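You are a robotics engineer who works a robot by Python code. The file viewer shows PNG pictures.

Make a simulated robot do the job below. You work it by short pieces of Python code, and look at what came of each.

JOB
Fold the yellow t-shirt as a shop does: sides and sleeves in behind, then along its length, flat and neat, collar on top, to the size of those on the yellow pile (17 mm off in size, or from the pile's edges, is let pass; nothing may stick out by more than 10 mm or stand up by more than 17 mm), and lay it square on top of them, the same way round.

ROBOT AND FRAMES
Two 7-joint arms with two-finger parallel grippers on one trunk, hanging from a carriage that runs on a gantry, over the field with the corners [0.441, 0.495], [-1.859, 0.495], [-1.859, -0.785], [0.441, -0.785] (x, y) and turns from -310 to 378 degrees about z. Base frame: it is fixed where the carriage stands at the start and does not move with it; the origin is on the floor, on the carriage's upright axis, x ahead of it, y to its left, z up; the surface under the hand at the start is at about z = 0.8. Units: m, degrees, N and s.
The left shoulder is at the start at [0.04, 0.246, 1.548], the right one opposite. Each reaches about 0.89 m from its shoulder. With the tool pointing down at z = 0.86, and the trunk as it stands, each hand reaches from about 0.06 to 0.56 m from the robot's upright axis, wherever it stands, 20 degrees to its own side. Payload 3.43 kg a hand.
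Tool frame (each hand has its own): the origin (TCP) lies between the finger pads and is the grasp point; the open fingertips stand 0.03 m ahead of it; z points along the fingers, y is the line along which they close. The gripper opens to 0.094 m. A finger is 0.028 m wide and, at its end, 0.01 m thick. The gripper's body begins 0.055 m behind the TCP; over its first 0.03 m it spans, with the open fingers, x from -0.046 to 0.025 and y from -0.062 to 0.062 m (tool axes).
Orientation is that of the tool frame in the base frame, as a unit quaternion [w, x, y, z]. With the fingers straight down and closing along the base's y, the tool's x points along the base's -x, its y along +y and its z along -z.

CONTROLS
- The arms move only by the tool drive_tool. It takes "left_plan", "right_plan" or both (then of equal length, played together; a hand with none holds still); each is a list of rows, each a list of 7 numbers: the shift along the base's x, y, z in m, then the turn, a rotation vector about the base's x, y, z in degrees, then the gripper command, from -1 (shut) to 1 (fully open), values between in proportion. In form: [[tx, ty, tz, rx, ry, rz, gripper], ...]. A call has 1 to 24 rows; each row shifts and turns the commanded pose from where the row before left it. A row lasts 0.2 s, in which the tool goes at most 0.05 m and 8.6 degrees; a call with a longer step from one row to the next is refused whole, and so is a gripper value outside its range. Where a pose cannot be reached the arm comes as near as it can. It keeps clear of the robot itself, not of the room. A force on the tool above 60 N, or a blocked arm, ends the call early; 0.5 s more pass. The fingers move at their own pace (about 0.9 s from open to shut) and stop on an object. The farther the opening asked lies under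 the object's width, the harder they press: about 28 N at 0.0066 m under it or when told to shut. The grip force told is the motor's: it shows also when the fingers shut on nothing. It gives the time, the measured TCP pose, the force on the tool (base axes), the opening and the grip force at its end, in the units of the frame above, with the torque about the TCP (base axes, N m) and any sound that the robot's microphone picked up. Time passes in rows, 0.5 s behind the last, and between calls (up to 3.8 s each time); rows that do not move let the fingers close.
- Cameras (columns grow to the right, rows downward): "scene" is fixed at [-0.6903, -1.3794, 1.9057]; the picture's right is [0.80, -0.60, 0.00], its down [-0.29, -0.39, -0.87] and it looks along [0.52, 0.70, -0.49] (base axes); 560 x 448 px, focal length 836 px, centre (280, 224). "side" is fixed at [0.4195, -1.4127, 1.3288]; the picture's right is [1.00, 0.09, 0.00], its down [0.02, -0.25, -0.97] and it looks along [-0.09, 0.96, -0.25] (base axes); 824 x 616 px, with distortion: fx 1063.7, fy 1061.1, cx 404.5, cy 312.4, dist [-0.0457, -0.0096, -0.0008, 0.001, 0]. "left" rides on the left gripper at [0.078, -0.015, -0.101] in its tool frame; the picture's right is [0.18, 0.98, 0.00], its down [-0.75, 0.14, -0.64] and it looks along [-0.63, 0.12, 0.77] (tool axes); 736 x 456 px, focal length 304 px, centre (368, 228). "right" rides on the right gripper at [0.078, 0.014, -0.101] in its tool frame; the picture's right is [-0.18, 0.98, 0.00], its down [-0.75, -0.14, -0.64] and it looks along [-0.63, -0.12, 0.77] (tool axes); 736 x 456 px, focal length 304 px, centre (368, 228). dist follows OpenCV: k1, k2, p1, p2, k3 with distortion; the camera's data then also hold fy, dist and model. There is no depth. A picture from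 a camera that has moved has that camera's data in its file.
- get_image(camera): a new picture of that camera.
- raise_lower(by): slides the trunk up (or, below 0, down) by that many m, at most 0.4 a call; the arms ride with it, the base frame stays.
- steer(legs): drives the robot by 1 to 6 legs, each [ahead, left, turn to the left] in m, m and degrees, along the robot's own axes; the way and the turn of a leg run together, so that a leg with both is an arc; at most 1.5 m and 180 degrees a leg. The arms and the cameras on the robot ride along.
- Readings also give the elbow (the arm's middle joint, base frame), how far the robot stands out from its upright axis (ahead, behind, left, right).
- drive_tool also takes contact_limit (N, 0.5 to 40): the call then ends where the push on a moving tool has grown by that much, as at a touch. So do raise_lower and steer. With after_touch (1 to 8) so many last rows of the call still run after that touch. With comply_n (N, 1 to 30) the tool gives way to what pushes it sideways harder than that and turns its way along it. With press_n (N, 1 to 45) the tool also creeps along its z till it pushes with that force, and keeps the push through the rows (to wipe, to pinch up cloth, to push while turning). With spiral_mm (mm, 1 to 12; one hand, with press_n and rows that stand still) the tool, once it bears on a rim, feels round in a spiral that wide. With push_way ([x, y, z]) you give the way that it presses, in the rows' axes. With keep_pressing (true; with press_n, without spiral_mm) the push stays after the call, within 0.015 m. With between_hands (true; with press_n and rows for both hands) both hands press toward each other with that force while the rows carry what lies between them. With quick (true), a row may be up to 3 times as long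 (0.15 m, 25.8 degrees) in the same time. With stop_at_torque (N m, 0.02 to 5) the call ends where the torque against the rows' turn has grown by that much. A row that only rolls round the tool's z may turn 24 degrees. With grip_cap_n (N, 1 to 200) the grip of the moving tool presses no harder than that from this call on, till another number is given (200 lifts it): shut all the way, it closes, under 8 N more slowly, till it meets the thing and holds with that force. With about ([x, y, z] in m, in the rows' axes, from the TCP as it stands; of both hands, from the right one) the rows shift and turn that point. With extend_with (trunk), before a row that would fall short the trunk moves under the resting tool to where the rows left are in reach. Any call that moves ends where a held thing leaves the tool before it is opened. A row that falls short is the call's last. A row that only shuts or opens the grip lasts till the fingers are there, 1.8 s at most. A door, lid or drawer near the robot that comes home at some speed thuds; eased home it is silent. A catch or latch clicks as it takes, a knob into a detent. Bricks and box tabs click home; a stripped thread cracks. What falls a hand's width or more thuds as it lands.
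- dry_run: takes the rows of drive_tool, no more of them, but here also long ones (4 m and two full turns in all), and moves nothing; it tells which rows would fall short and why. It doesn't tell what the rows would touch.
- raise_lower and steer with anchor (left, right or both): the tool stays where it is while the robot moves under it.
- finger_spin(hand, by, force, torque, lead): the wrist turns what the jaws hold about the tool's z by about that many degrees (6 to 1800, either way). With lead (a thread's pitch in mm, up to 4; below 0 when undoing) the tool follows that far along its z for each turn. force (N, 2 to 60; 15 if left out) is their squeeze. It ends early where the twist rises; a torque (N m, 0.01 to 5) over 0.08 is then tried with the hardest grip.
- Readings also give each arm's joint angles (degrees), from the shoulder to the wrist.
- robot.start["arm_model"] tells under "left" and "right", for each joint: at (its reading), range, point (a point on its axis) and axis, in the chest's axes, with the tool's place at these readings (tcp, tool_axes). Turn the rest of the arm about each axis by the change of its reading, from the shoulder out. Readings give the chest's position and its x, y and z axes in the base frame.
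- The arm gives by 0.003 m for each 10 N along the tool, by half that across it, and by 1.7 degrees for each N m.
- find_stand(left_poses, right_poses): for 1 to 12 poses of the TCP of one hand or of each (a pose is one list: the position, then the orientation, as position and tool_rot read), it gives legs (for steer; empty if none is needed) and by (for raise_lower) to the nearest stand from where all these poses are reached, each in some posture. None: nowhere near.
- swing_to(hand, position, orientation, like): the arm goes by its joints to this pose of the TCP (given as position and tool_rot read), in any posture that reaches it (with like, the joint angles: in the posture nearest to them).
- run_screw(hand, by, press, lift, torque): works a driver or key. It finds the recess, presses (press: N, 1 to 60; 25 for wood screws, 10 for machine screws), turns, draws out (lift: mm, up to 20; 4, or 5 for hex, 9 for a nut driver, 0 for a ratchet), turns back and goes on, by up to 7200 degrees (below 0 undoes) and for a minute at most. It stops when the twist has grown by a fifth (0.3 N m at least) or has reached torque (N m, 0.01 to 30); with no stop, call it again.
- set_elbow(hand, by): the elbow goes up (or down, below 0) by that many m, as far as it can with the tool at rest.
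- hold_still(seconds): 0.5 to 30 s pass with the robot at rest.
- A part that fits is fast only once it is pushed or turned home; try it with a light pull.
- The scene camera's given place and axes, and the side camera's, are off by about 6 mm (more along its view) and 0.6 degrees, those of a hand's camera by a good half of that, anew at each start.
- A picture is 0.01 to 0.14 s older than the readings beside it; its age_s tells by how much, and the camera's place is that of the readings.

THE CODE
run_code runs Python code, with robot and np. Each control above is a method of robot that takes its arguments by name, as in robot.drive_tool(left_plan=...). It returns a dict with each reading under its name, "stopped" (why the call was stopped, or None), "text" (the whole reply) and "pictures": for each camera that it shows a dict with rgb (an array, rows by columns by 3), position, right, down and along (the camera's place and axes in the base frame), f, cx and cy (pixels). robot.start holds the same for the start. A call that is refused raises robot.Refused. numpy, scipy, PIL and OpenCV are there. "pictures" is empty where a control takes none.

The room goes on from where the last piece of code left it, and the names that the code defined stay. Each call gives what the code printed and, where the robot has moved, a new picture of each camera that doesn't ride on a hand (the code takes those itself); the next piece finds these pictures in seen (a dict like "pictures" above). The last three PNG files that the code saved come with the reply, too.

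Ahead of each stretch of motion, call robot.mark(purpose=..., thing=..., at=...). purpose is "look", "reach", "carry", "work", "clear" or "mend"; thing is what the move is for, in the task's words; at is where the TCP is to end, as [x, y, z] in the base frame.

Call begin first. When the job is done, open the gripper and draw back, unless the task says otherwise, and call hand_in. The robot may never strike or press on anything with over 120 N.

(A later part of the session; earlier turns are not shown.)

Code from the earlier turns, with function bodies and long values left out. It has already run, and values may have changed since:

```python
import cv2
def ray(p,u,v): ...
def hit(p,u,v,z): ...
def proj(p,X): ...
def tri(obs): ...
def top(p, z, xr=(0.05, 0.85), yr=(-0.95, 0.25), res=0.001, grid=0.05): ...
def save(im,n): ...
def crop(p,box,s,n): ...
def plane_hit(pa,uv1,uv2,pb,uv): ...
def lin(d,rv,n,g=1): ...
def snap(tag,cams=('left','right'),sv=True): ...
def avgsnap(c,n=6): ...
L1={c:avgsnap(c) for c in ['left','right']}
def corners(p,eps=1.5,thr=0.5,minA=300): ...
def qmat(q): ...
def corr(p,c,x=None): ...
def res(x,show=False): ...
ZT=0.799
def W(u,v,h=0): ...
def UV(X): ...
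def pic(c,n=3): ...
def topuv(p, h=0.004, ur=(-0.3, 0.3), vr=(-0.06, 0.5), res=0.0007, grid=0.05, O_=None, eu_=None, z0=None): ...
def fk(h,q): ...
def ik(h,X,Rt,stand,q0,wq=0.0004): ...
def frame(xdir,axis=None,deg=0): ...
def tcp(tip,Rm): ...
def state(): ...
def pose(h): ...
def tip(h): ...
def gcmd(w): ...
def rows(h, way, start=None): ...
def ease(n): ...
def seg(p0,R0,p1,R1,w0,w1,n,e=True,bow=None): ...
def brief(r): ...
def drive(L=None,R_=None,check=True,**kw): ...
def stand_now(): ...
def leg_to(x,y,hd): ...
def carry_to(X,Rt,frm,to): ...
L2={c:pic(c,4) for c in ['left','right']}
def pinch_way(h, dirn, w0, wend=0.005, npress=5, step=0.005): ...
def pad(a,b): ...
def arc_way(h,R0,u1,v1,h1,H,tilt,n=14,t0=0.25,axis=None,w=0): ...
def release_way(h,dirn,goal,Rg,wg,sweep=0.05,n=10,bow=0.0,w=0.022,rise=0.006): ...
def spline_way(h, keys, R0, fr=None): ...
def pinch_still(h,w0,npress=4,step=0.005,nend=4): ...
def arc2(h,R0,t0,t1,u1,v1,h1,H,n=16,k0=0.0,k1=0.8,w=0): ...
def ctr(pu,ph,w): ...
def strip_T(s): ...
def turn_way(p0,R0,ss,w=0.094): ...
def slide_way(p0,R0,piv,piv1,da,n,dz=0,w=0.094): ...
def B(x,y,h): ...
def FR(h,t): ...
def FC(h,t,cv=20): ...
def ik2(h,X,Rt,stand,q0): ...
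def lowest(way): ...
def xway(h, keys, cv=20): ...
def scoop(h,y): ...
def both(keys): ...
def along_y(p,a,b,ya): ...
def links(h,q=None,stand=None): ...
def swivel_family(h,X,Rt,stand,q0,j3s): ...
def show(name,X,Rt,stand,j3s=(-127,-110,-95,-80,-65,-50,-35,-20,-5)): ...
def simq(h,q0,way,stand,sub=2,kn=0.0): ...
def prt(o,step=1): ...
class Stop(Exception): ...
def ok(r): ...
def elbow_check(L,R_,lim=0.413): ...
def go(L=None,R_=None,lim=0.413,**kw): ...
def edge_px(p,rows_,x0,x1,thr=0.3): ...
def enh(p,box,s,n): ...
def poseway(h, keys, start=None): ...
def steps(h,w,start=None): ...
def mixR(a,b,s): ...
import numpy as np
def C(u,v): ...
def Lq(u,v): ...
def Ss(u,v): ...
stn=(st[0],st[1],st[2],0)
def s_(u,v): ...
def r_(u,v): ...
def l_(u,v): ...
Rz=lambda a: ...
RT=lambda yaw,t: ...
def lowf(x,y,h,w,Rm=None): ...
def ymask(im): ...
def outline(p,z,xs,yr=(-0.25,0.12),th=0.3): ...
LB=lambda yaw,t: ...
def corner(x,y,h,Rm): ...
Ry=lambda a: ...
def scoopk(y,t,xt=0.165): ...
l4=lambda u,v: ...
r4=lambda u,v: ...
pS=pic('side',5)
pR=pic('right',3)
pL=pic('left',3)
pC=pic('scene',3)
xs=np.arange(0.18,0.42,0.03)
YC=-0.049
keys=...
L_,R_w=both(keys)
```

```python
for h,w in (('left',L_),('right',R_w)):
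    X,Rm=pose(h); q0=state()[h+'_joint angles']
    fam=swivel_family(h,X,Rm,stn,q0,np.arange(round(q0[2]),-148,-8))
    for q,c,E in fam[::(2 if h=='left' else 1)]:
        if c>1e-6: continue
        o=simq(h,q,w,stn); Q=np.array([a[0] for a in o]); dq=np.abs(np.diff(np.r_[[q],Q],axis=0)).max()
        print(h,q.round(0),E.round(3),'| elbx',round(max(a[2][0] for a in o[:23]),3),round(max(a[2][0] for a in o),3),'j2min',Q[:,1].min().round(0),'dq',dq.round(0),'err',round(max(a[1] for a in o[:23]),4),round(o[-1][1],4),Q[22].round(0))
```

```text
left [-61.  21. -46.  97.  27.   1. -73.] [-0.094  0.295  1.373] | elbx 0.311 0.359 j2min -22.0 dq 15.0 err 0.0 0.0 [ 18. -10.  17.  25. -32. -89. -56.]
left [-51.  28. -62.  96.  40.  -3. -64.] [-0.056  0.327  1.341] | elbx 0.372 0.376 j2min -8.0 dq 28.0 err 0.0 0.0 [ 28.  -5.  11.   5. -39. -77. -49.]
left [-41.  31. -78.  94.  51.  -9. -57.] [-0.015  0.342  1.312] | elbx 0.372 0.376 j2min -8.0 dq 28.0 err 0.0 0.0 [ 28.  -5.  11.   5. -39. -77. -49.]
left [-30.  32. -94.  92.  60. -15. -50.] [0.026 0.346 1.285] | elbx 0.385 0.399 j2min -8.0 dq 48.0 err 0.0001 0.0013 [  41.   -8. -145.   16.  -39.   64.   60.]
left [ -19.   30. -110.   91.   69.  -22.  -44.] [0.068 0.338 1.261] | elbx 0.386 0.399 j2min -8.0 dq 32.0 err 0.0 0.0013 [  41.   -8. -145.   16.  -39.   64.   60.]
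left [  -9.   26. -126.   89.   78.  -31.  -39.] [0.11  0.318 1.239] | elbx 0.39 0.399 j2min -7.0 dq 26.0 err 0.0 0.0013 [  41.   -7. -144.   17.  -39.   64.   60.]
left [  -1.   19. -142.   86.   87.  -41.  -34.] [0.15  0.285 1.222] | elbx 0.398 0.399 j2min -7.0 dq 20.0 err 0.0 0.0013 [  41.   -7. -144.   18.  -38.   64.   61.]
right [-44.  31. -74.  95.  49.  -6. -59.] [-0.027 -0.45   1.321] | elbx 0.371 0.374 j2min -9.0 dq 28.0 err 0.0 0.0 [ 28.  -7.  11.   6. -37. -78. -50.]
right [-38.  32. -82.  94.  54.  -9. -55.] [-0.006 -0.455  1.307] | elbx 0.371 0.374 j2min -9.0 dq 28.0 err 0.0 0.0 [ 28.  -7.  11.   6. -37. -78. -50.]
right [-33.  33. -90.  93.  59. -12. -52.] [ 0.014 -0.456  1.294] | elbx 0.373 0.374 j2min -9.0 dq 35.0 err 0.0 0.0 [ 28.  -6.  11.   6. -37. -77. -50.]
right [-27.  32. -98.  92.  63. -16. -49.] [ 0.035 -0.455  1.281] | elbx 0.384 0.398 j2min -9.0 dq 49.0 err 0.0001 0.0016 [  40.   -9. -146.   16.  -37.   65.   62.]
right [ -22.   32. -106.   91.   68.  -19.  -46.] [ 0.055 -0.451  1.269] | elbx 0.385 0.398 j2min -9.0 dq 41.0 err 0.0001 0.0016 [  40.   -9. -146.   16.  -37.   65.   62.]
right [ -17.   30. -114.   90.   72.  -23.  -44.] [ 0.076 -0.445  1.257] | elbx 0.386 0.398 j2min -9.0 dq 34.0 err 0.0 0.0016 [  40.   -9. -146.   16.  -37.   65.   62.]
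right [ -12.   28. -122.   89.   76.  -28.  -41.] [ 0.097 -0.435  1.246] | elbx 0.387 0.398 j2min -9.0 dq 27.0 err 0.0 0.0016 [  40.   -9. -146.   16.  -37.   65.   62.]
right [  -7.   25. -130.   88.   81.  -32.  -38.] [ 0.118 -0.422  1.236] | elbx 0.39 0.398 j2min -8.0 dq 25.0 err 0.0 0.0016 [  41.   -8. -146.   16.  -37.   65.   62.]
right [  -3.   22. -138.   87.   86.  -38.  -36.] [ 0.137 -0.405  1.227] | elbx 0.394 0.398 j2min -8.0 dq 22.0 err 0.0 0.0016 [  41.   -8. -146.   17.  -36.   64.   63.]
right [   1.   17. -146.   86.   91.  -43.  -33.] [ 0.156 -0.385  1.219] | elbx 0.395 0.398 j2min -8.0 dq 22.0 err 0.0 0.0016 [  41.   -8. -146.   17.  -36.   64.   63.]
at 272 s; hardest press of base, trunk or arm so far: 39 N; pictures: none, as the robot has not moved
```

```python
import itertools
h='right'; X,Rm=pose(h); q0=state()[h+'_joint angles']; res=[]
for cx,dz,tf in itertools.product((0.138,0.175,0.21),(0,-0.05),(36,46)):
    keys=[(0,0,0,-30,0),(5,0.15,0.126,-20,0),(9,0.218,0.124,-10,0),(12,0.258,0.12,0,0),(16,0.302,0.097,tf*0.45,0),(19,0.338,0.066,tf*0.8,0),(23,0.378,0.032,tf,0),(27,0.425,0.05,tf,0)]
    w=both(keys)[1]; st0=(0.138,-0.054,0,dz); st1=(cx,-0.054,0,dz)
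    for j3 in (-58,-74,-95,-120):
        q,c,E=swivel_family(h,X,Rm,st0,q0,np.linspace(q0[2],j3,5))[-1]
        if c>1e-6: continue
        o=simq(h,q,w[(0 if cx<0.14 else 2 if cx<0.2 else 4):],st1); Q=np.array([a[0] for a in o]); dq=np.abs(np.diff(Q,axis=0)).max()
        print(cx,dz,tf,j3,'| elbx',round(max(a[2][0] for a in o[:-4]),3),round(max(a[2][0] for a in o),3),'j2min',Q[:,1].min().round(0),'dq',dq.round(0),'err',round(o[-1][1],4),Q[-5].round(0),o[-5][2].round(2))
```

```text
0.138 0 36 -58 | elbx 0.279 0.32 j2min -10.0 dq 13.0 err 0.0 [ 12.  -6.   5.  36. -63. -76. -26.] [ 0.28 -0.27  1.22]
0.138 0 36 -74 | elbx 0.338 0.389 j2min -3.0 dq 14.0 err 0.0 [ 23.   1. -29.  24. -73. -43.  -5.] [ 0.34 -0.29  1.25]
0.138 0 36 -95 | elbx 0.36 0.4 j2min -4.0 dq 18.0 err 0.0 [ 29.   3. -55.  24. -74. -20.   7.] [ 0.36 -0.29  1.26]
0.138 0 36 -120 | elbx 0.376 0.401 j2min -4.0 dq 14.0 err 0.0 [ 35.   5. -83.  31. -68.   4.  22.] [ 0.38 -0.3   1.27]
0.138 0 46 -58 | elbx 0.32 0.359 j2min -19.0 dq 16.0 err 0.0 [ 20.  -8.  14.  21. -43. -84. -46.] [ 0.32 -0.26  1.24]
0.138 0 46 -74 | elbx 0.371 0.379 j2min -7.0 dq 26.0 err 0.0 [ 29.  -5.   7.   4. -45. -73. -43.] [ 0.37 -0.27  1.27]
0.138 0 46 -95 | elbx 0.382 0.398 j2min -9.0 dq 38.0 err 0.0004 [  41.   -8. -139.   17.  -45.   59.   54.] [ 0.38 -0.23  1.28]
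0.138 0 46 -120 | elbx 0.384 0.398 j2min -9.0 dq 32.0 err 0.0004 [  41.   -8. -139.   18.  -45.   59.   54.] [ 0.38 -0.23  1.28]
0.138 -0.05 36 -58 | elbx 0.186 0.225 j2min -23.0 dq 30.0 err 0.0 [  -4.  -20.   12.   71.  -16. -101.  -74.] [ 0.19 -0.19  1.18]
0.138 -0.05 36 -74 | elbx 0.333 0.377 j2min 8.0 dq 20.0 err 0.0 [ 24.  11. -49.  49. -83. -26.  22.] [ 0.33 -0.34  1.2 ]
0.138 -0.05 36 -95 | elbx 0.333 0.377 j2min 8.0 dq 19.0 err 0.0 [ 24.  11. -50.  49. -83. -26.  23.] [ 0.33 -0.34  1.2 ]
0.138 -0.05 36 -120 | elbx 0.367 0.396 j2min 12.0 dq 19.0 err 0.0 [ 33.  15. -74.  54. -74.  -5.  33.] [ 0.37 -0.36  1.22]
0.138 -0.05 46 -58 | elbx 0.227 0.267 j2min -23.0 dq 26.0 err 0.0 [   3.  -19.   13.   59.   -9. -105.  -77.] [ 0.23 -0.2   1.18]
0.138 -0.05 46 -74 | elbx 0.396 0.419 j2min -5.0 dq 22.0 err 0.0 [ 39.  -1. -80.  17. -82.   8.  18.] [ 0.4  -0.26  1.24]
0.138 -0.05 46 -95 | elbx 0.396 0.419 j2min -5.0 dq 20.0 err 0.0 [ 39.  -1. -80.  17. -82.   8.  18.] [ 0.4  -0.26  1.24]
0.138 -0.05 46 -120 | elbx 0.398 0.42 j2min -5.0 dq 19.0 err 0.0 [ 40.   1. -87.  24. -80.  14.  24.] [ 0.4  -0.27  1.24]
0.175 0 36 -58 | elbx 0.281 0.322 j2min -8.0 dq 14.0 err 0.0 [  6.  -6.   3.  44. -70. -76. -19.] [ 0.28 -0.27  1.22]
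0.175 0 36 -74 | elbx 0.331 0.374 j2min 2.0 dq 15.0 err 0.0 [ 15.   4. -30.  38. -77. -44.   3.] [ 0.33 -0.31  1.23]
0.175 0 36 -95 | elbx 0.358 0.395 j2min 5.0 dq 14.0 err 0.0 [ 22.   9. -54.  40. -74. -23.  14.] [ 0.36 -0.33  1.24]
0.175 0 36 -120 | elbx 0.389 0.417 j2min 8.0 dq 14.0 err 0.0 [ 30.  12. -80.  46. -67.  -2.  27.] [ 0.39 -0.34  1.26]
0.175 0 46 -58 | elbx 0.402 0.418 j2min -5.0 dq 23.0 err 0.0 [ 28.  -4.  -9.   3. -62. -59. -24.] [ 0.4  -0.27  1.27]
0.175 0 46 -74 | elbx 0.402 0.418 j2min -5.0 dq 23.0 err 0.0 [ 28.  -4.  -9.   3. -62. -59. -24.] [ 0.4  -0.27  1.27]
0.175 0 46 -95 | elbx 0.403 0.418 j2min -5.0 dq 29.0 err 0.0 [ 29.  -4.  -9.   2. -62. -58. -25.] [ 0.4  -0.27  1.27]
0.175 0 46 -120 | elbx 0.412 0.428 j2min -7.0 dq 20.0 err 0.0 [  38.   -4. -117.   20.  -62.   40.   35.] [ 0.41 -0.25  1.28]
0.175 -0.05 36 -58 | elbx 0.188 0.225 j2min -23.0 dq 29.0 err 0.0 [ -10.  -21.   11.   76.  -17. -101.  -74.] [ 0.19 -0.19  1.18]
0.175 -0.05 36 -74 | elbx 0.335 0.382 j2min 12.0 dq 20.0 err 0.0 [ 17.  13. -47.  58. -84. -30.  25.] [ 0.33 -0.36  1.18]
0.175 -0.05 36 -95 | elbx 0.339 0.382 j2min 13.0 dq 20.0 err 0.0 [ 18.  14. -49.  59. -83. -27.  26.] [ 0.34 -0.36  1.19]
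0.175 -0.05 36 -120 | elbx 0.381 0.409 j2min 17.0 dq 19.0 err 0.0 [ 29.  19. -74.  64. -72.  -8.  36.] [ 0.38 -0.38  1.21]
0.175 -0.05 46 -58 | elbx 0.226 0.263 j2min -23.0 dq 36.0 err 0.0 [  -3.  -20.   12.   66.  -10. -106.  -77.] [ 0.23 -0.19  1.18]
0.175 -0.05 46 -74 | elbx 0.394 0.436 j2min 4.0 dq 23.0 err 0.0 [ 30.   8. -64.  39. -84.  -9.  25.] [ 0.39 -0.32  1.21]
0.175 -0.05 46 -95 | elbx 0.394 0.436 j2min 4.0 dq 21.0 err 0.0 [ 30.   8. -64.  39. -84.  -9.  25.] [ 0.39 -0.32  1.21]
0.175 -0.05 46 -120 | elbx 0.409 0.438 j2min 5.0 dq 20.0 err 0.0 [ 34.  10. -78.  43. -79.   3.  31.] [ 0.41 -0.33  1.22]
0.21 0 36 -58 | elbx 0.294 0.336 j2min -3.0 dq 14.0 err 0.0 [  2.  -2.  -5.  48. -76. -68.  -9.] [ 0.29 -0.28  1.21]
0.21 0 36 -74 | elbx 0.33 0.369 j2min 5.0 dq 15.0 err 0.0 [  9.   7. -31.  47. -78. -44.   6.] [ 0.33 -0.32  1.22]
0.21 0 36 -95 | elbx 0.363 0.396 j2min 10.0 dq 15.0 err 0.0 [ 16.  12. -54.  50. -73. -25.  18.] [ 0.36 -0.35  1.23]
0.21 0 36 -120 | elbx 0.402 0.429 j2min 14.0 dq 15.0 err 0.0 [ 26.  16. -79.  55. -65.  -6.  30.] [ 0.4  -0.36  1.25]
0.21 0 46 -58 | elbx 0.412 0.45 j2min -4.0 dq 18.0 err 0.0 [ 24.  -1. -35.  14. -77. -37.  -2.] [ 0.41 -0.28  1.25]
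0.21 0 46 -74 | elbx 0.412 0.45 j2min -4.0 dq 18.0 err 0.0 [ 24.  -1. -35.  14. -77. -37.  -2.] [ 0.41 -0.28  1.25]
0.21 0 46 -95 | elbx 0.427 0.454 j2min -4.0 dq 29.0 err 0.0 [ 29.  -2. -61.  12. -77. -11.   7.] [ 0.43 -0.26  1.26]
0.21 0 46 -120 | elbx 0.431 0.455 j2min -4.0 dq 16.0 err 0.0 [ 32.   3. -88.  27. -72.  12.  24.] [ 0.43 -0.28  1.26]
0.21 -0.05 36 -58 | elbx 0.192 0.227 j2min -23.0 dq 26.0 err 0.0 [ -16.  -21.   10.   81.  -20. -100.  -73.] [ 0.19 -0.18  1.18]
0.21 -0.05 36 -74 | elbx 0.336 0.387 j2min 15.0 dq 20.0 err 0.0 [ 11.  15. -44.  65. -84. -33.  27.] [ 0.34 -0.37  1.18]
0.21 -0.05 36 -95 | elbx 0.346 0.387 j2min 15.0 dq 20.0 err 0.0 [ 13.  17. -50.  66. -82. -28.  29.] [ 0.35 -0.38  1.18]
0.21 -0.05 36 -120 | elbx 0.395 0.423 j2min 20.0 dq 20.0 err 0.0 [ 25.  22. -74.  70. -70. -11.  38.] [ 0.4  -0.4   1.21]
0.21 -0.05 46 -58 | elbx 0.228 0.263 j2min -23.0 dq 26.0 err 0.0 [  -9.  -20.   11.   72.  -11. -106.  -77.] [ 0.23 -0.19  1.18]
0.21 -0.05 46 -74 | elbx 0.397 0.441 j2min 11.0 dq 25.0 err 0.0 [ 23.  12. -60.  50. -84. -14.  29.] [ 0.4  -0.35  1.19]
0.21 -0.05 46 -95 | elbx 0.397 0.441 j2min 11.0 dq 23.0 err 0.0 [ 23.  12. -60.  50. -84. -14.  29.] [ 0.4  -0.35  1.19]
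0.21 -0.05 46 -120 | elbx 0.421 0.449 j2min 12.0 dq 21.0 err 0.0 [ 29.  15. -77.  54. -77.  -1.  35.] [ 0.42 -0.36  1.21]
at 272 s; hardest press of base, trunk or arm so far: 39 N; pictures: none, as the robot has not moved
```

```python
ok(robot.set_elbow(hand='left',by=-0.082))
ok(robot.set_elbow(hand='right',by=-0.03))
keys=[(0,0,0,-30,0),(5,0.15,0.126,-20,0),(9,0.218,0.124,-10,0),(12,0.262,0.119,0,0),(15,0.305,0.107,12,0),(19,0.345,0.09,26,0),(22,0.372,0.058,34,0),(25,0.384,0.03,38,0),(30,0.435,0.04,26,0)]
L_,R_w=both(keys)
for h,w in (('left',L_),('right',R_w)): print(h,steps(h,w)); prt(simq(h,state()[h+'_joint angles'],w,stn),3)
```

```text
t 273.9 stopped None
  left tip uvh [-0.3323  0.3553  0.1192] tcp [0.0576, 0.013, 0.9429] F [-1.0, -0.1, 1.2] open 0.0039 grip 27.7 q [-33.3, 32.0, -88.7, 92.9, 57.2, -12.6, -52.5]
  right tip uvh [-0.3476  0.2379  0.1218] tcp [0.0575, -0.1259, 0.9454] F [0.9, 0.7, 0.2] open 0.0063 grip 22.2 q [-43.4, 31.4, -74.4, 94.7, 49.1, -6.4, -58.6]
  stand [0.1379, -0.0558, -0.1] [0.1381, -0.0536, 1.5478]
  > hardest press of base, trunk or arm so far: 39 N
  > stops so far: 4, the hardest at 80 N
  elbows [0.012, 0.346, 1.294] [-0.025, -0.451, 1.321]
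t 275.1 stopped None
  left tip uvh [-0.3321  0.3549  0.1193] tcp [0.0578, 0.0126, 0.943] F [-2.0, -0.1, 1.6] open 0.0039 grip 27.8 q [-33.4, 32.0, -88.6, 92.9, 57.1, -12.5, -52.6]
  right tip uvh [-0.3472  0.2375  0.1215] tcp [0.058, -0.1262, 0.9451] F [0.3, 2.7, -0.7] open 0.0063 grip 22.1 q [-31.5, 32.7, -91.8, 93.0, 59.5, -13.0, -51.5]
  stand [0.1379, -0.0559, -0.1] [0.1382, -0.0537, 1.548]
  > hardest press of base, trunk or arm so far: 39 N
  > stops so far: 4, the hardest at 80 N
  elbows [0.012, 0.346, 1.294] [0.019, -0.457, 1.291]
left (np.float64(0.0186), np.float64(4.28))
    [-32.  33. -88.  96.  56. -15. -53.] 0.0 [0.02  0.353 1.294]
    [-27.  38. -85. 106.  47. -27. -50.] 0.0 [0.05  0.378 1.293]
    [-21.  41. -79. 112.  32. -39. -40.] 0.0 [0.084 0.394 1.29 ]
    [-16.  42. -68. 114.   2. -48. -19.] 0.0 [0.116 0.399 1.284]
    [ -9.  36. -53. 108. -40. -48.   9.] 0.0 [0.151 0.372 1.26 ]
    [  2.  28. -48.  93. -66. -41.  24.] 0.0 [0.209 0.329 1.238]
    [ 11.  21. -47.  75. -78. -33.  27.] 0.0 [0.264 0.29  1.233]
    [ 22.  11. -49.  47. -79. -27.  17.] 0.0 [0.324 0.236 1.244]
    [ 32.  -3. -29.   5. -68. -39. -14.] 0.0 [0.38  0.161 1.276]
    [ 29.   0. -31.  17. -71. -40.  -9.] 0.0 [0.364 0.179 1.263]
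    [ 22.   5. -31.  37. -71. -42.  -3.] 0.0 [0.33  0.208 1.244]
right (np.float64(0.0186), np.float64(4.28))
    [-30.  34. -91.  96.  57. -16. -52.] 0.0 [ 0.028 -0.463  1.29 ]
    [-25.  37. -88. 105.  49. -28. -50.] 0.0 [ 0.057 -0.48   1.286]
    [-19.  40. -82. 111.  33. -40. -40.] 0.0 [ 0.091 -0.495  1.283]
    [-14.  41. -70. 113.   3. -49. -19.] 0.0 [ 0.121 -0.501  1.279]
    [ -8.  35. -54. 107. -40. -49.   9.] 0.0 [ 0.153 -0.473  1.256]
    [  2.  26. -48.  93. -66. -42.  25.] 0.0 [ 0.21  -0.43   1.235]
    [ 12.  19. -47.  75. -77. -34.  27.] 0.0 [ 0.265 -0.39   1.232]
    [ 22.  10. -49.  46. -78. -27.  17.] 0.0 [ 0.325 -0.336  1.243]
    [ 32.  -4. -27.   5. -67. -42. -16.] 0.0 [ 0.379 -0.264  1.276]
    [ 29.  -1. -29.  16. -69. -42. -10.] 0.0 [ 0.365 -0.28   1.264]
    [ 22.   4. -30.  37. -71. -43.  -3.] 0.0 [ 0.329 -0.308  1.243]
at 275 s; hardest press of base, trunk or arm so far: 39 N; pictures: scene, side
```

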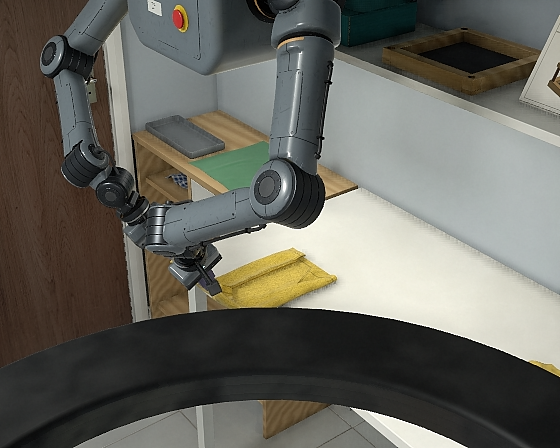

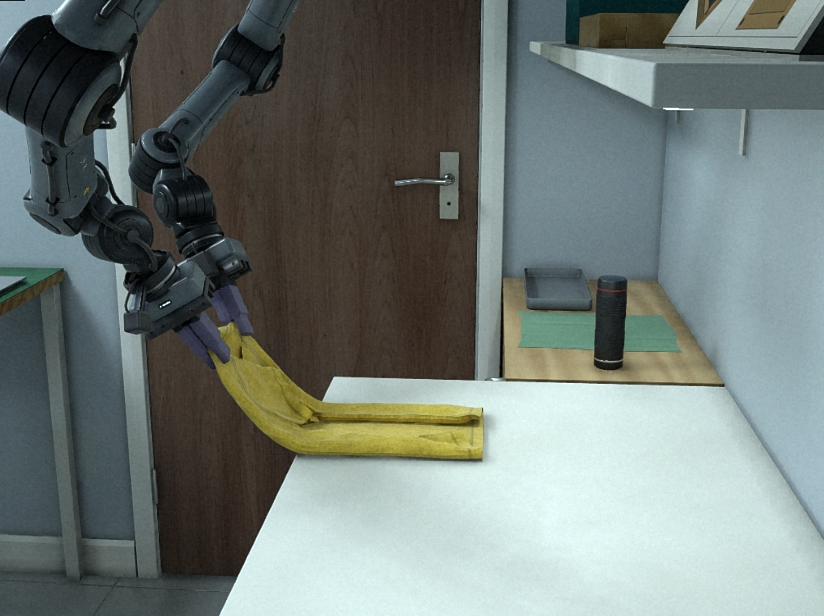

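```python
robot.mark(purpose='work',thing="yellow t-shirt, folded along its length",at=[0.357,YC,0.914])
keys=[(0,0,0,-30,0),(5,0.15,0.127,-20,0),(9,0.218,0.125,-10,0),(12,0.262,0.119,0,0),(15,0.303,0.106,12,0),(19,0.343,0.086,25,0)]
L_,R_w=both(keys)
go(L_,R_w)
pS=pic('side',6); pR=pic('right',3); pL=pic('left',3); pC=pic('scene',3)
save(pL['rgb'],'b_left.png'); save(pR['rgb'],'b_right.png'); crop(pS,(280,340,520,480),5,'b_side.png')
```

```text
sim left elbow x max 0.259 j2 min 20.9 err 0.0 end [ 11.  21. -47.  76. -76. -34.  26.]
  sim right elbow x max 0.26 j2 min 19.7 err 0.0 end [ 11.  20. -47.  75. -76. -35.  26.]
t 279.8 stopped None
  left tip uvh [-0.0621  0.3267  0.0854] tcp [0.3547, 0.0201, 0.91] F [0.5, 1.6, -0.1] open 0.0039 grip 28.0 q [11.7, 21.7, -49.5, 76.2, -74.6, -32.3, 26.4]
  right tip uvh [-0.0774  0.2098  0.0861] tcp [0.355, -0.1185, 0.9106] F [0.3, 3.4, -1.3] open 0.0063 grip 22.2 q [12.1, 20.6, -49.9, 75.5, -74.5, -32.5, 26.2]
  stand [0.1379, -0.0559, -0.1] [0.1381, -0.0537, 1.549]
  > left joints allow a turn about the tool's z of: [250.0, -150.0]
  > right joints allow a turn about the tool's z of: [150.0, -250.0]
  > hardest press of base, trunk or arm so far: 39 N
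  > stops so far: 4, the hardest at 80 N
  elbows [0.264, 0.296, 1.236] [0.266, -0.3969, 1.235]
at 280 s; hardest press of base, trunk or arm so far: 39 N; pictures: scene, side, b_left.png, b_right.png, b_side.png
```

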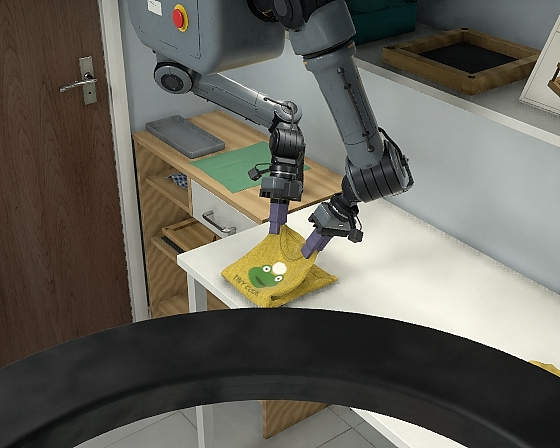

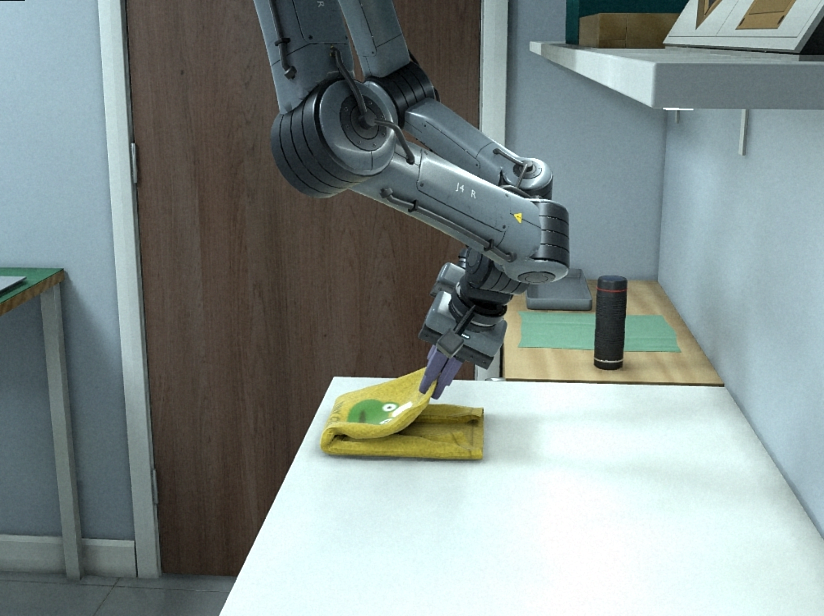

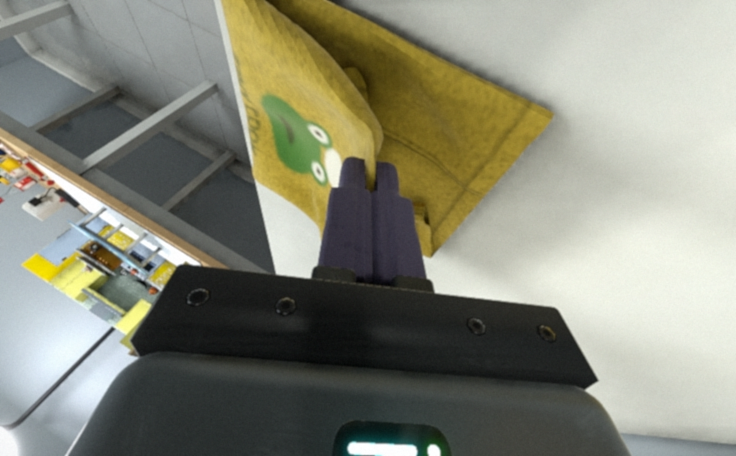

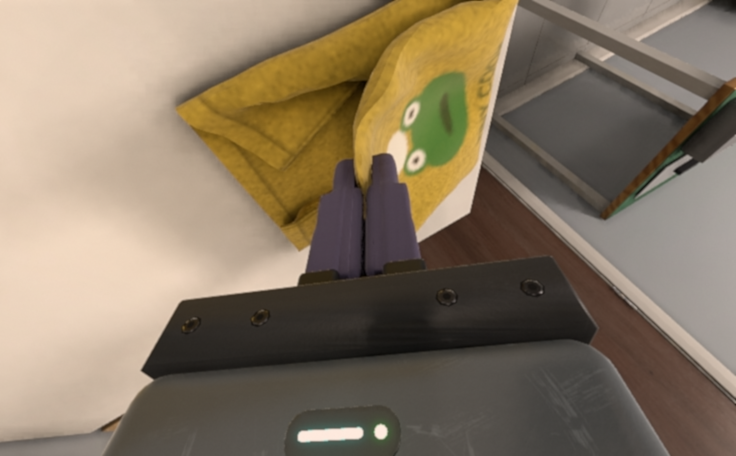

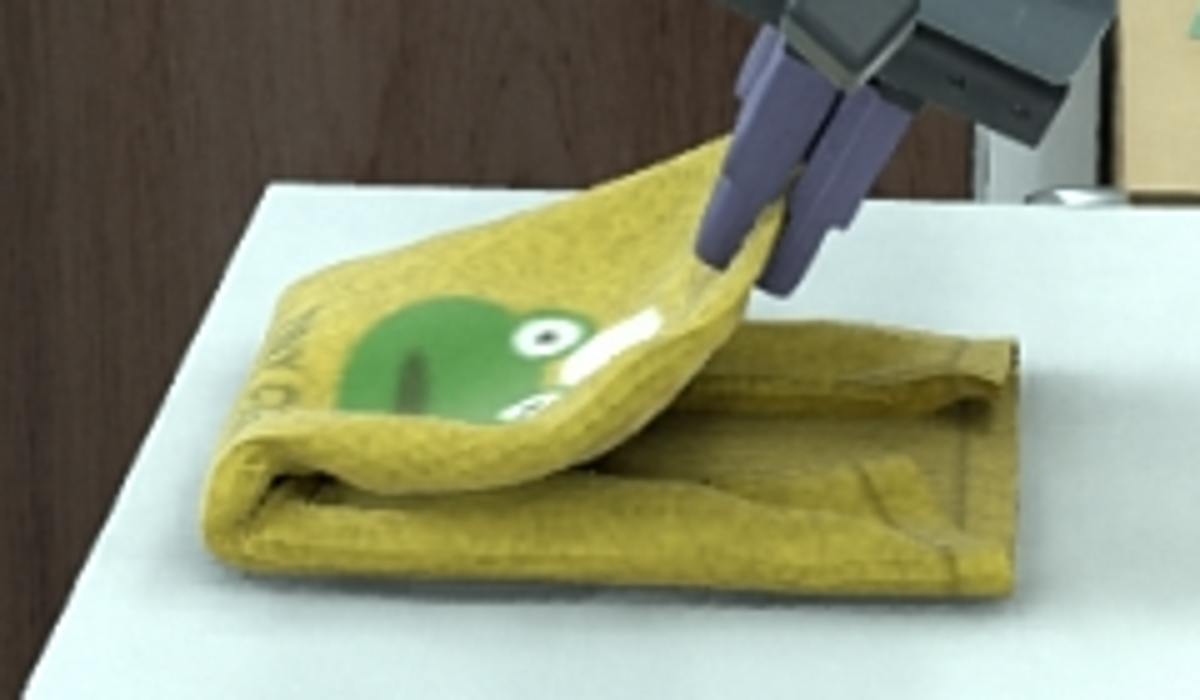

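```python
crop(pL,(210,0,470,220),4,'b_left.png'); pC=pic('scene',8); crop(pC,(210,215,350,320),8,'b_scene.png')
def xedge(p,z,ys,xr=(0.15,0.47),th=0.3):
    out=[]
    for y in ys:
        x_=np.arange(xr[0],xr[1],0.0005); uv=proj(p,np.stack([x_,np.full_like(x_,y),np.full_like(x_,z)],-1)).astype(np.float32)
        v=cv2.remap(ymask(p['rgb']).astype(np.float32),uv[None,:,0],uv[None,:,1],cv2.INTER_LINEAR)[0]; i=np.where(v>th)[0]
        out.append((round(float(y),3),round(float(x_[i[0]]),4),round(float(x_[i[-1]]),4)) if len(i) else (y,None,None))
    return out
ys=np.arange(-0.13,0.04,0.025)
print('side h.02',xedge(pS,ZT+0.02,ys,(0.182,0.47))); print('scene h.01',xedge(pC,ZT+0.01,ys,(0.18,0.47))); print('L',xedge(pL,ZT+0.024,ys,(0.185,0.47))); print('R',xedge(pR,ZT+0.024,ys,(0.185,0.47)))
print('hem',xedge(pL,ZT+0.006,ys,(0.35,0.47)),xedge(pR,ZT+0.006,ys,(0.35,0.47)))
```

```text
side h.02 [(-0.13, 0.205, 0.4135), (-0.105, 0.203, 0.4135), (-0.08, 0.205, 0.4135), (-0.055, 0.2035, 0.413), (-0.03, 0.2035, 0.413), (-0.005, 0.205, 0.412), (0.02, 0.2035, 0.3635)]
scene h.01 [(-0.13, 0.1985, 0.415), (-0.105, 0.1965, 0.4085), (-0.08, 0.1945, 0.4085), (-0.055, 0.195, 0.4085), (-0.03, 0.197, 0.4375), (-0.005, 0.1985, 0.412), (0.02, 0.1995, 0.427)]
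L [(-0.13, 0.2035, 0.2925), (-0.105, 0.2065, 0.4065), (-0.08, 0.207, 0.407), (-0.055, 0.208, 0.407), (-0.03, 0.208, 0.4065), (-0.005, 0.2075, 0.4065), (0.02, 0.2065, 0.4065)]
R [(-0.13, 0.233, 0.4065), (-0.105, 0.201, 0.4065), (-0.08, 0.204, 0.4065), (-0.055, 0.204, 0.4065), (-0.03, 0.204, 0.406), (-0.005, 0.2045, 0.4065), (0.02, 0.203, 0.2865)]
hem [(-0.13, 0.389, 0.4105), (-0.105, 0.376, 0.4115), (-0.08, 0.352, 0.411), (-0.055, 0.35, 0.411), (-0.03, 0.35, 0.411), (-0.005, 0.35, 0.411), (0.02, 0.35, 0.411)] [(-0.13, 0.35, 0.411), (-0.105, 0.35, 0.4105), (-0.08, 0.35, 0.411), (-0.055, 0.35, 0.4105), (-0.03, 0.35, 0.4105), (-0.005, 0.3715, 0.41), (0.02, 0.383, 0.4105)]
at 280 s; hardest press of base, trunk or arm so far: 39 N; pictures: b_left.png, b_scene.png
```

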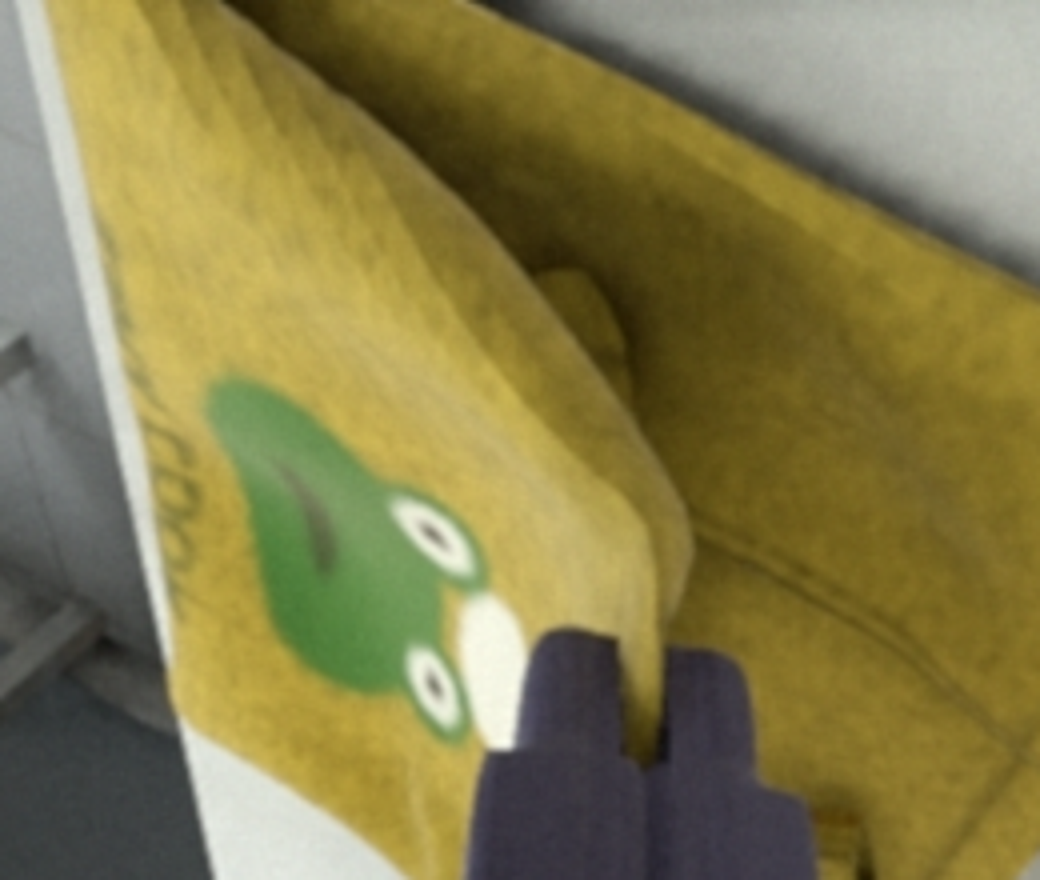

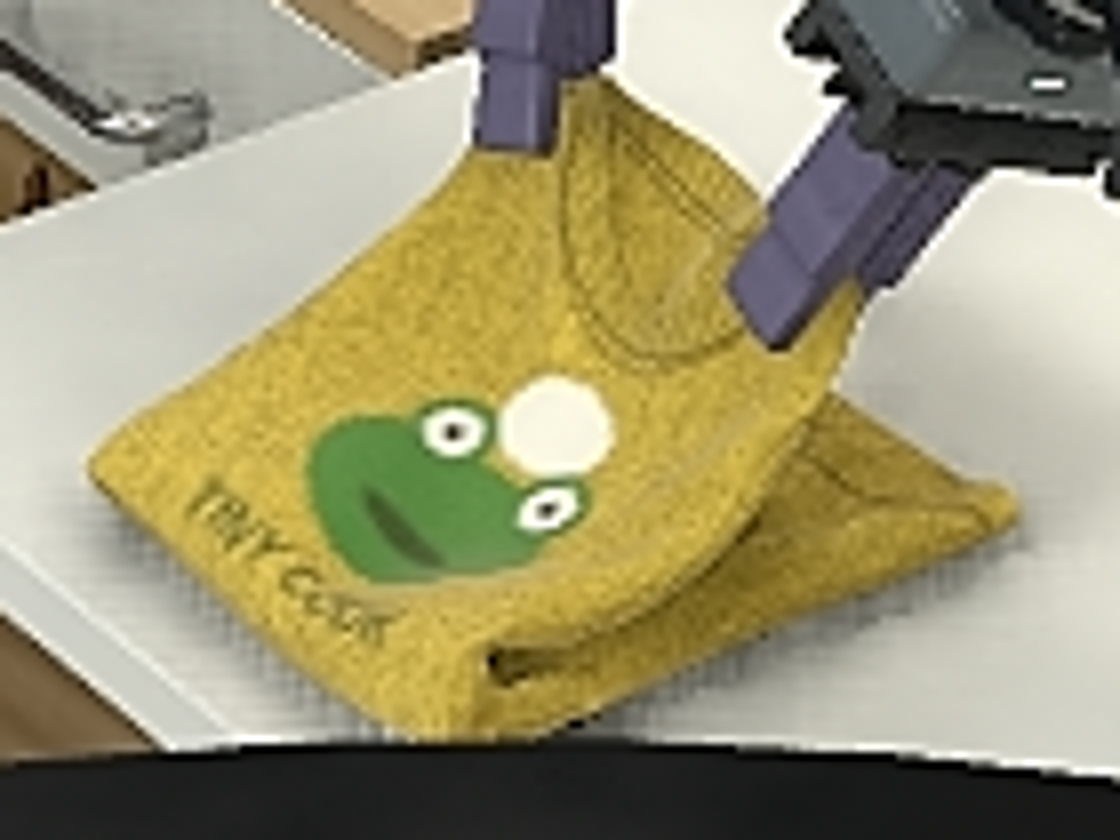

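```python
robot.mark(purpose='work',thing="yellow t-shirt, folded along its length",at=[0.395,YC,0.853])
L_,R_w=both([(0,0,0,25,0),(3,0.362,0.079,28,0),(6,0.375,0.056,31,0),(10,0.381,0.029,32,0)])
print(lowest(L_))
go(L_,R_w)
pS=pic('side',6); pR=pic('right',4); pL=pic('left',4); pC=pic('scene',4)
save(pL['rgb'],'b_left.png'); save(pR['rgb'],'b_right.png'); crop(pS,(300,360,520,480),5,'b_side.png')
print('side h.02',xedge(pS,ZT+0.018,ys,(0.182,0.47))); print('hem',xedge(pL,ZT+0.006,ys,(0.35,0.47)),xedge(pR,ZT+0.006,ys,(0.35,0.47)))
```

```text
[0.076 0.073 0.07  0.064 0.055 0.047 0.04  0.033 0.026 0.02 ]
  sim left elbow x max 0.339 j2 min 8.2 err 0.0 end [ 25.   8. -54.  36. -72. -22.  10.]
  sim right elbow x max 0.34 j2 min 6.9 err 0.0 end [ 25.   7. -54.  35. -71. -23.  10.]
t 282.7 stopped None
  left tip uvh [-0.0241  0.3226  0.0299] tcp [0.3959, 0.0209, 0.8529] F [-1.4, 0.9, 1.5] open 0.0039 grip 28.1 q [27.1, 9.6, -61.4, 38.5, -70.7, -16.3, 14.0]
  right tip uvh [-0.0396  0.205   0.0296] tcp [0.396, -0.1181, 0.8525] F [-1.2, 3.5, -0.1] open 0.0063 grip 22.4 q [26.3, 7.6, -57.7, 36.3, -71.0, -19.5, 12.4]
  stand [0.138, -0.0559, -0.1] [0.1381, -0.0536, 1.5489]
  > left joints allow a turn about the tool's z of: [240.0, -220.0]
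  > right joints allow a turn about the tool's z of: [220.0, -250.0]
  > hardest press of base, trunk or arm so far: 39 N
  > stops so far: 4, the hardest at 80 N
  elbows [0.346, 0.222, 1.254] [0.343, -0.319, 1.252]
side h.02 [(-0.13, 0.216, 0.4175), (-0.105, 0.212, 0.418), (-0.08, 0.2135, 0.419), (-0.055, 0.214, 0.42), (-0.03, 0.2165, 0.369), (-0.005, 0.2185, 0.3745), (0.02, 0.2205, 0.377)]
hem [(np.float64(-0.13), None, None), (np.float64(-0.10500000000000001), None, None), (np.float64(-0.08000000000000002), None, None), (np.float64(-0.05500000000000002), None, None), (-0.03, 0.35, 0.418), (-0.005, 0.35, 0.4185), (0.02, 0.35, 0.4195)] [(-0.13, 0.35, 0.4145), (-0.105, 0.35, 0.4155), (-0.08, 0.366, 0.416), (-0.055, 0.3775, 0.379), (np.float64(-0.030000000000000027), None, None), (np.float64(-0.005000000000000032), None, None), (np.float64(0.019999999999999962), None, None)]
at 285 s; hardest press of base, trunk or arm so far: 39 N; pictures: scene, side, b_left.png, b_right.png, b_side.png
```

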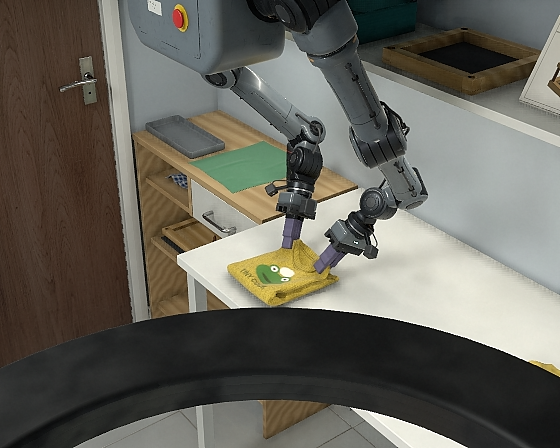

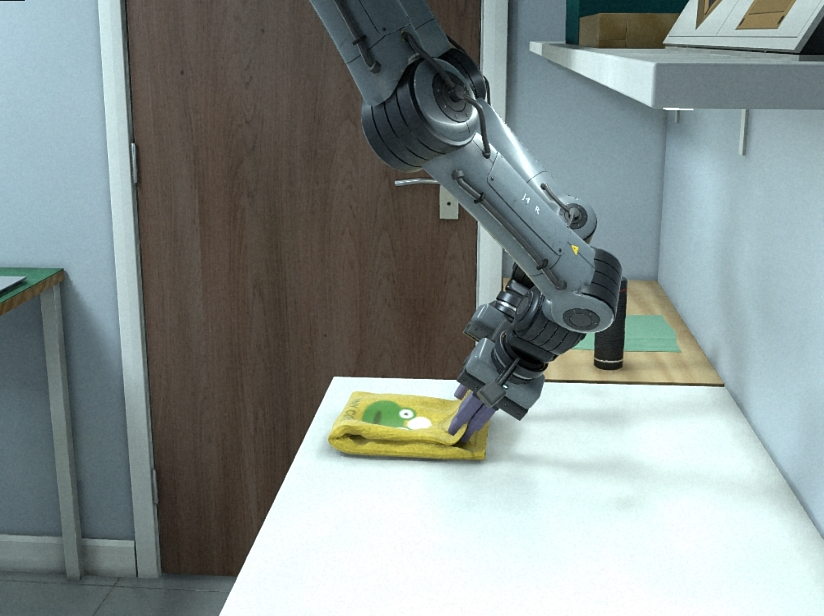

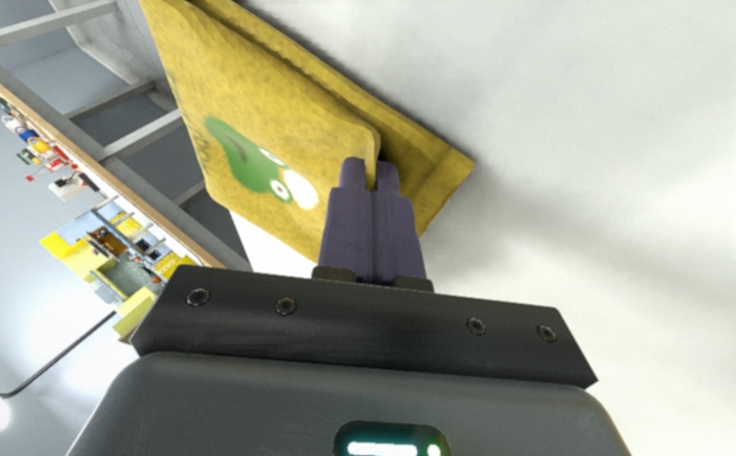

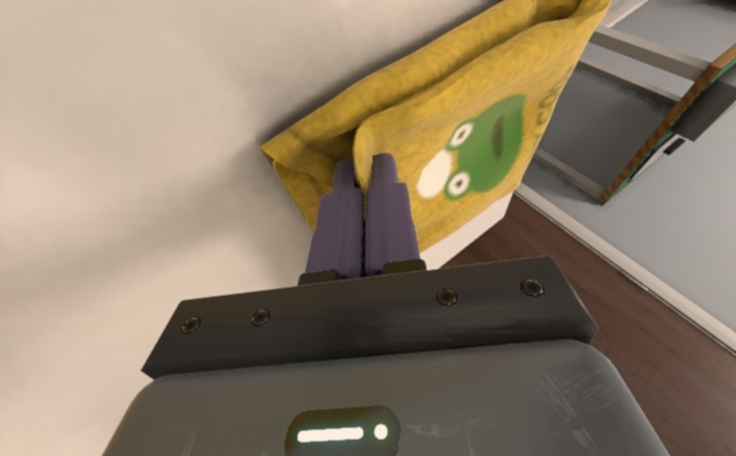

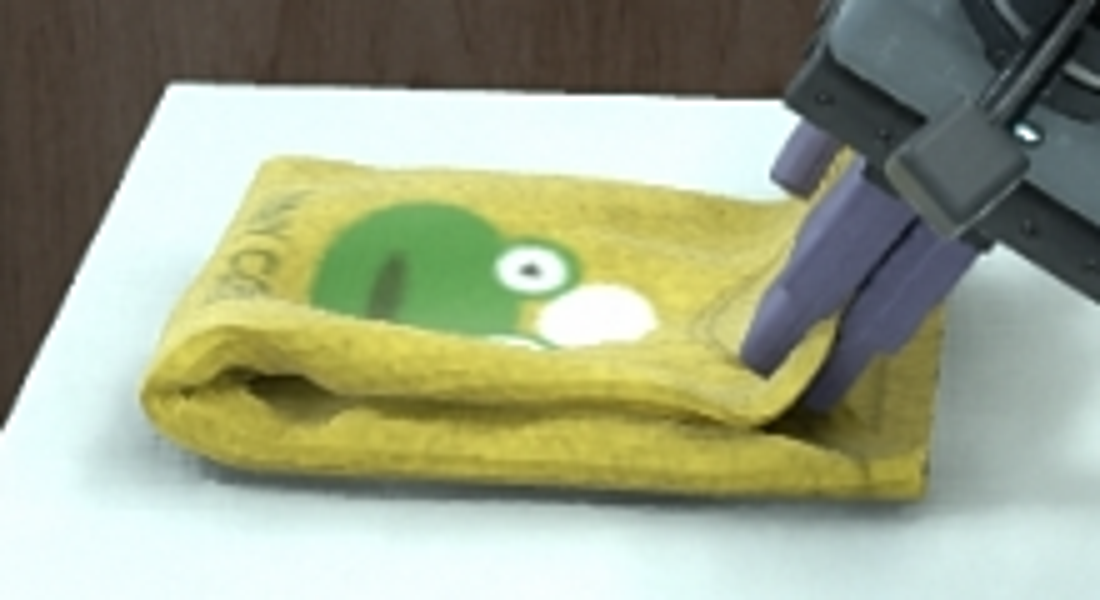

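```python
print(type(L1),L1.keys() if isinstance(L1,dict) else None, L2.keys() if isinstance(L2,dict) else None)
k=0
for nm,Lx in (('L1',L1),('L2',L2)):
    for c in ('left','right'):
        if c in Lx:
            p=Lx[c]; 
            try: p=corr(p,c) if 'done' not in p else p
            except Exception as e: print(e)
            uv=proj(p,np.array([[0.479,-0.644,0.85],[0.52,-0.814,0.85],[0.338,-0.864,0.85],[0.292,-0.695,0.85]])); print(nm,c,p['position'],uv.round(0).tolist())
```

```text
<class 'dict'> dict_keys(['left', 'right']) dict_keys(['left', 'right'])
L1 left [ 0.3318 -0.4811  1.112 ] [[158.0, 138.0], [-29.0, 149.0], [-369.0, -191.0], [-53.0, -239.0]]
L1 right [ 0.211  -0.7309  1.1894] [[466.0, 206.0], [352.0, 245.0], [276.0, 139.0], [417.0, 67.0]]
L2 left [ 0.354  -0.3289  1.0287] [[423.0, 345.0], [417.0, 403.0], [295.0, 409.0], [260.0, 354.0]]
L2 right [ 0.2693 -0.784   1.0331] [[152.0, 250.0], [-138.0, 19.0], [113.0, -291.0], [359.0, 156.0]]
at 285 s; hardest press of base, trunk or arm so far: 39 N; pictures: none, as the robot has not moved
```

```python
crop(L1['right'],(250,40,500,280),4,'b_pile1.png'); save(L1['left']['rgb'],'b_pile2.png'); save(L2['right']['rgb'],'b_pile3.png')
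```

```text
at 285 s; hardest press of base, trunk or arm so far: 39 N; pictures: b_pile1.png, b_pile2.png, b_pile3.png
```

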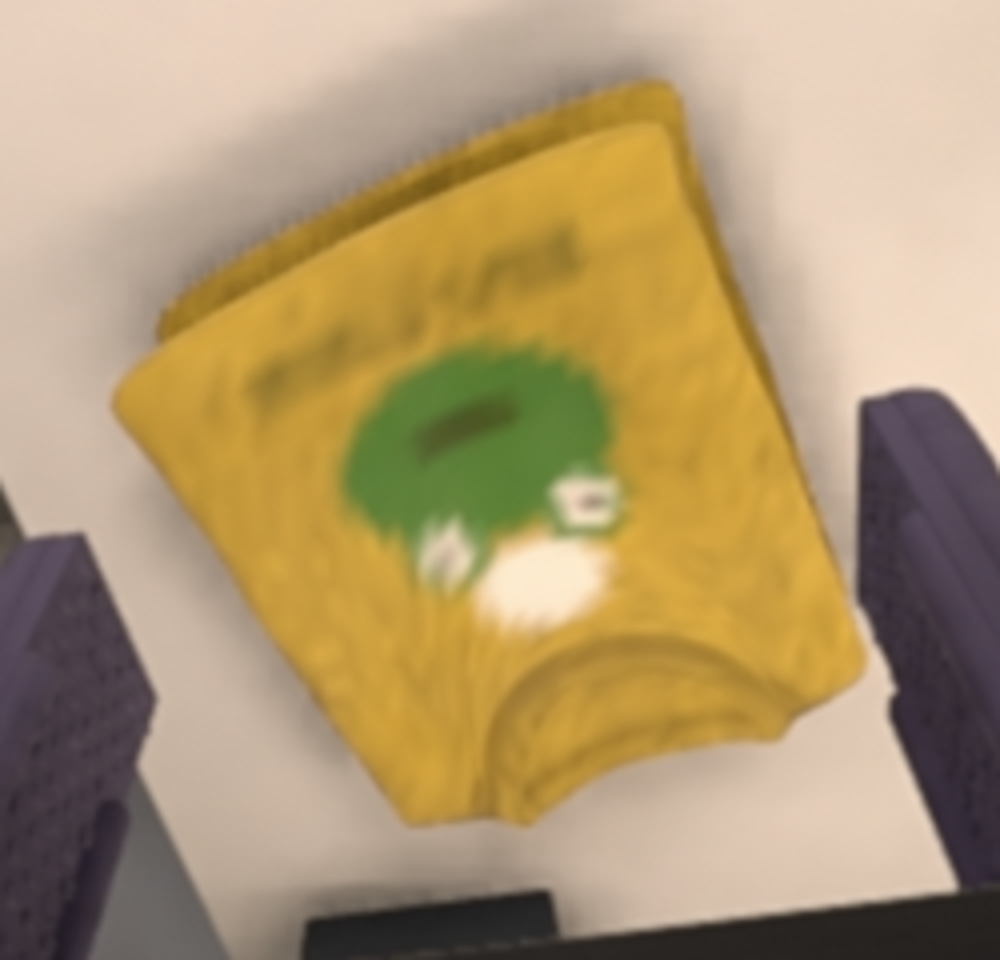

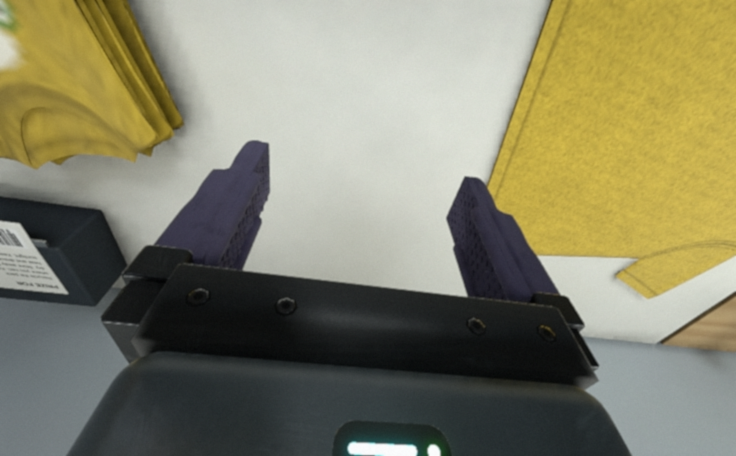

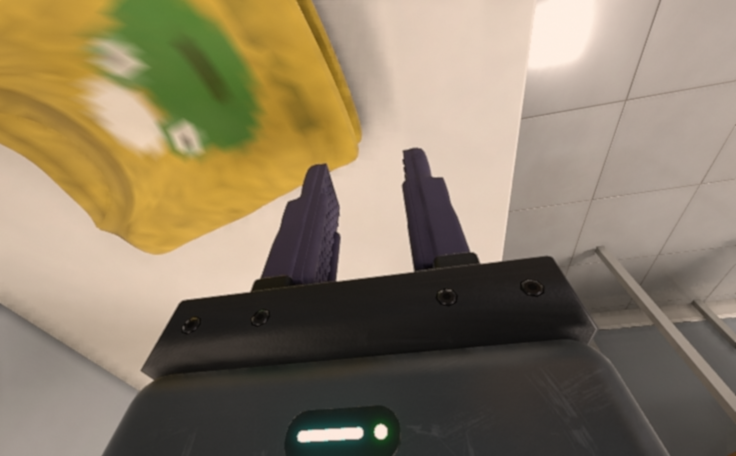

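```python
robot.mark(purpose='work',thing="yellow t-shirt's cross fold, rolled until the hem is hidden",at=[0.393,YC,0.912])
L_,R_w=both([(0,0,0,32,0),(3,0.374,0.062,29,0),(5,0.371,0.082,27,0),(9,0.382,0.088,27,0)])
go(L_,R_w)
pS=pic('side',6); pR=pic('right',4); pL=pic('left',4); pC=pic('scene',4)
crop(pL,(210,0,570,280),3,'b_left.png'); crop(pR,(160,0,540,280),3,'b_right.png'); crop(pS,(300,340,520,480),5,'b_side.png')
print('side',xedge(pS,ZT+0.02,ys,(0.182,0.47))); print('hem',xedge(pL,ZT+0.006,ys,(0.35,0.47)),xedge(pR,ZT+0.006,ys,(0.35,0.47)))
```

```text
sim left elbow x max 0.335 j2 min 12.8 err 0.0 end [ 22.  20. -57.  68. -75. -24.  28.]
  sim right elbow x max 0.332 j2 min 10.8 err 0.0 end [ 20.  18. -54.  67. -76. -27.  27.]
t 287.7 stopped None
  left tip uvh [-0.0238  0.3213  0.0874] tcp [0.3945, 0.0198, 0.9114] F [-1.2, 1.1, -1.0] open 0.0039 grip 27.6 q [23.5, 21.0, -60.5, 68.0, -73.9, -21.1, 30.1]
  right tip uvh [-0.039   0.2054  0.0879] tcp [0.3946, -0.1177, 0.9119] F [0.9, 2.4, 0.2] open 0.0063 grip 22.1 q [22.1, 19.0, -57.4, 66.9, -75.2, -24.0, 28.6]
  stand [0.138, -0.0559, -0.1] [0.1382, -0.0536, 1.548]
  > left joints allow a turn about the tool's z of: [250.0, -150.0]
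  > right joints allow a turn about the tool's z of: [150.0, -250.0]
  > hardest press of base, trunk or arm so far: 39 N
  > stops so far: 4, the hardest at 80 N
  elbows [0.323, 0.288, 1.255] [0.317, -0.385, 1.25]
side [(-0.13, 0.223, 0.4185), (-0.105, 0.217, 0.419), (-0.08, 0.2205, 0.4195), (-0.055, 0.2265, 0.4205), (-0.03, 0.226, 0.4215), (-0.005, 0.226, 0.422), (0.02, 0.226, 0.377)]
hem [(np.float64(-0.13), None, None), (-0.105, 0.411, 0.4165), (-0.08, 0.3505, 0.417), (-0.055, 0.35, 0.4175), (-0.03, 0.35, 0.418), (-0.005, 0.35, 0.419), (0.02, 0.35, 0.42)] [(-0.13, 0.35, 0.415), (-0.105, 0.35, 0.4155), (-0.08, 0.35, 0.4165), (-0.055, 0.35, 0.417), (-0.03, 0.35, 0.4175), (-0.005, 0.35, 0.4185), (0.02, 0.3595, 0.3615)]
at 288 s; hardest press of base, trunk or arm so far: 39 N; pictures: scene, side, b_left.png, b_right.png, b_side.png
```

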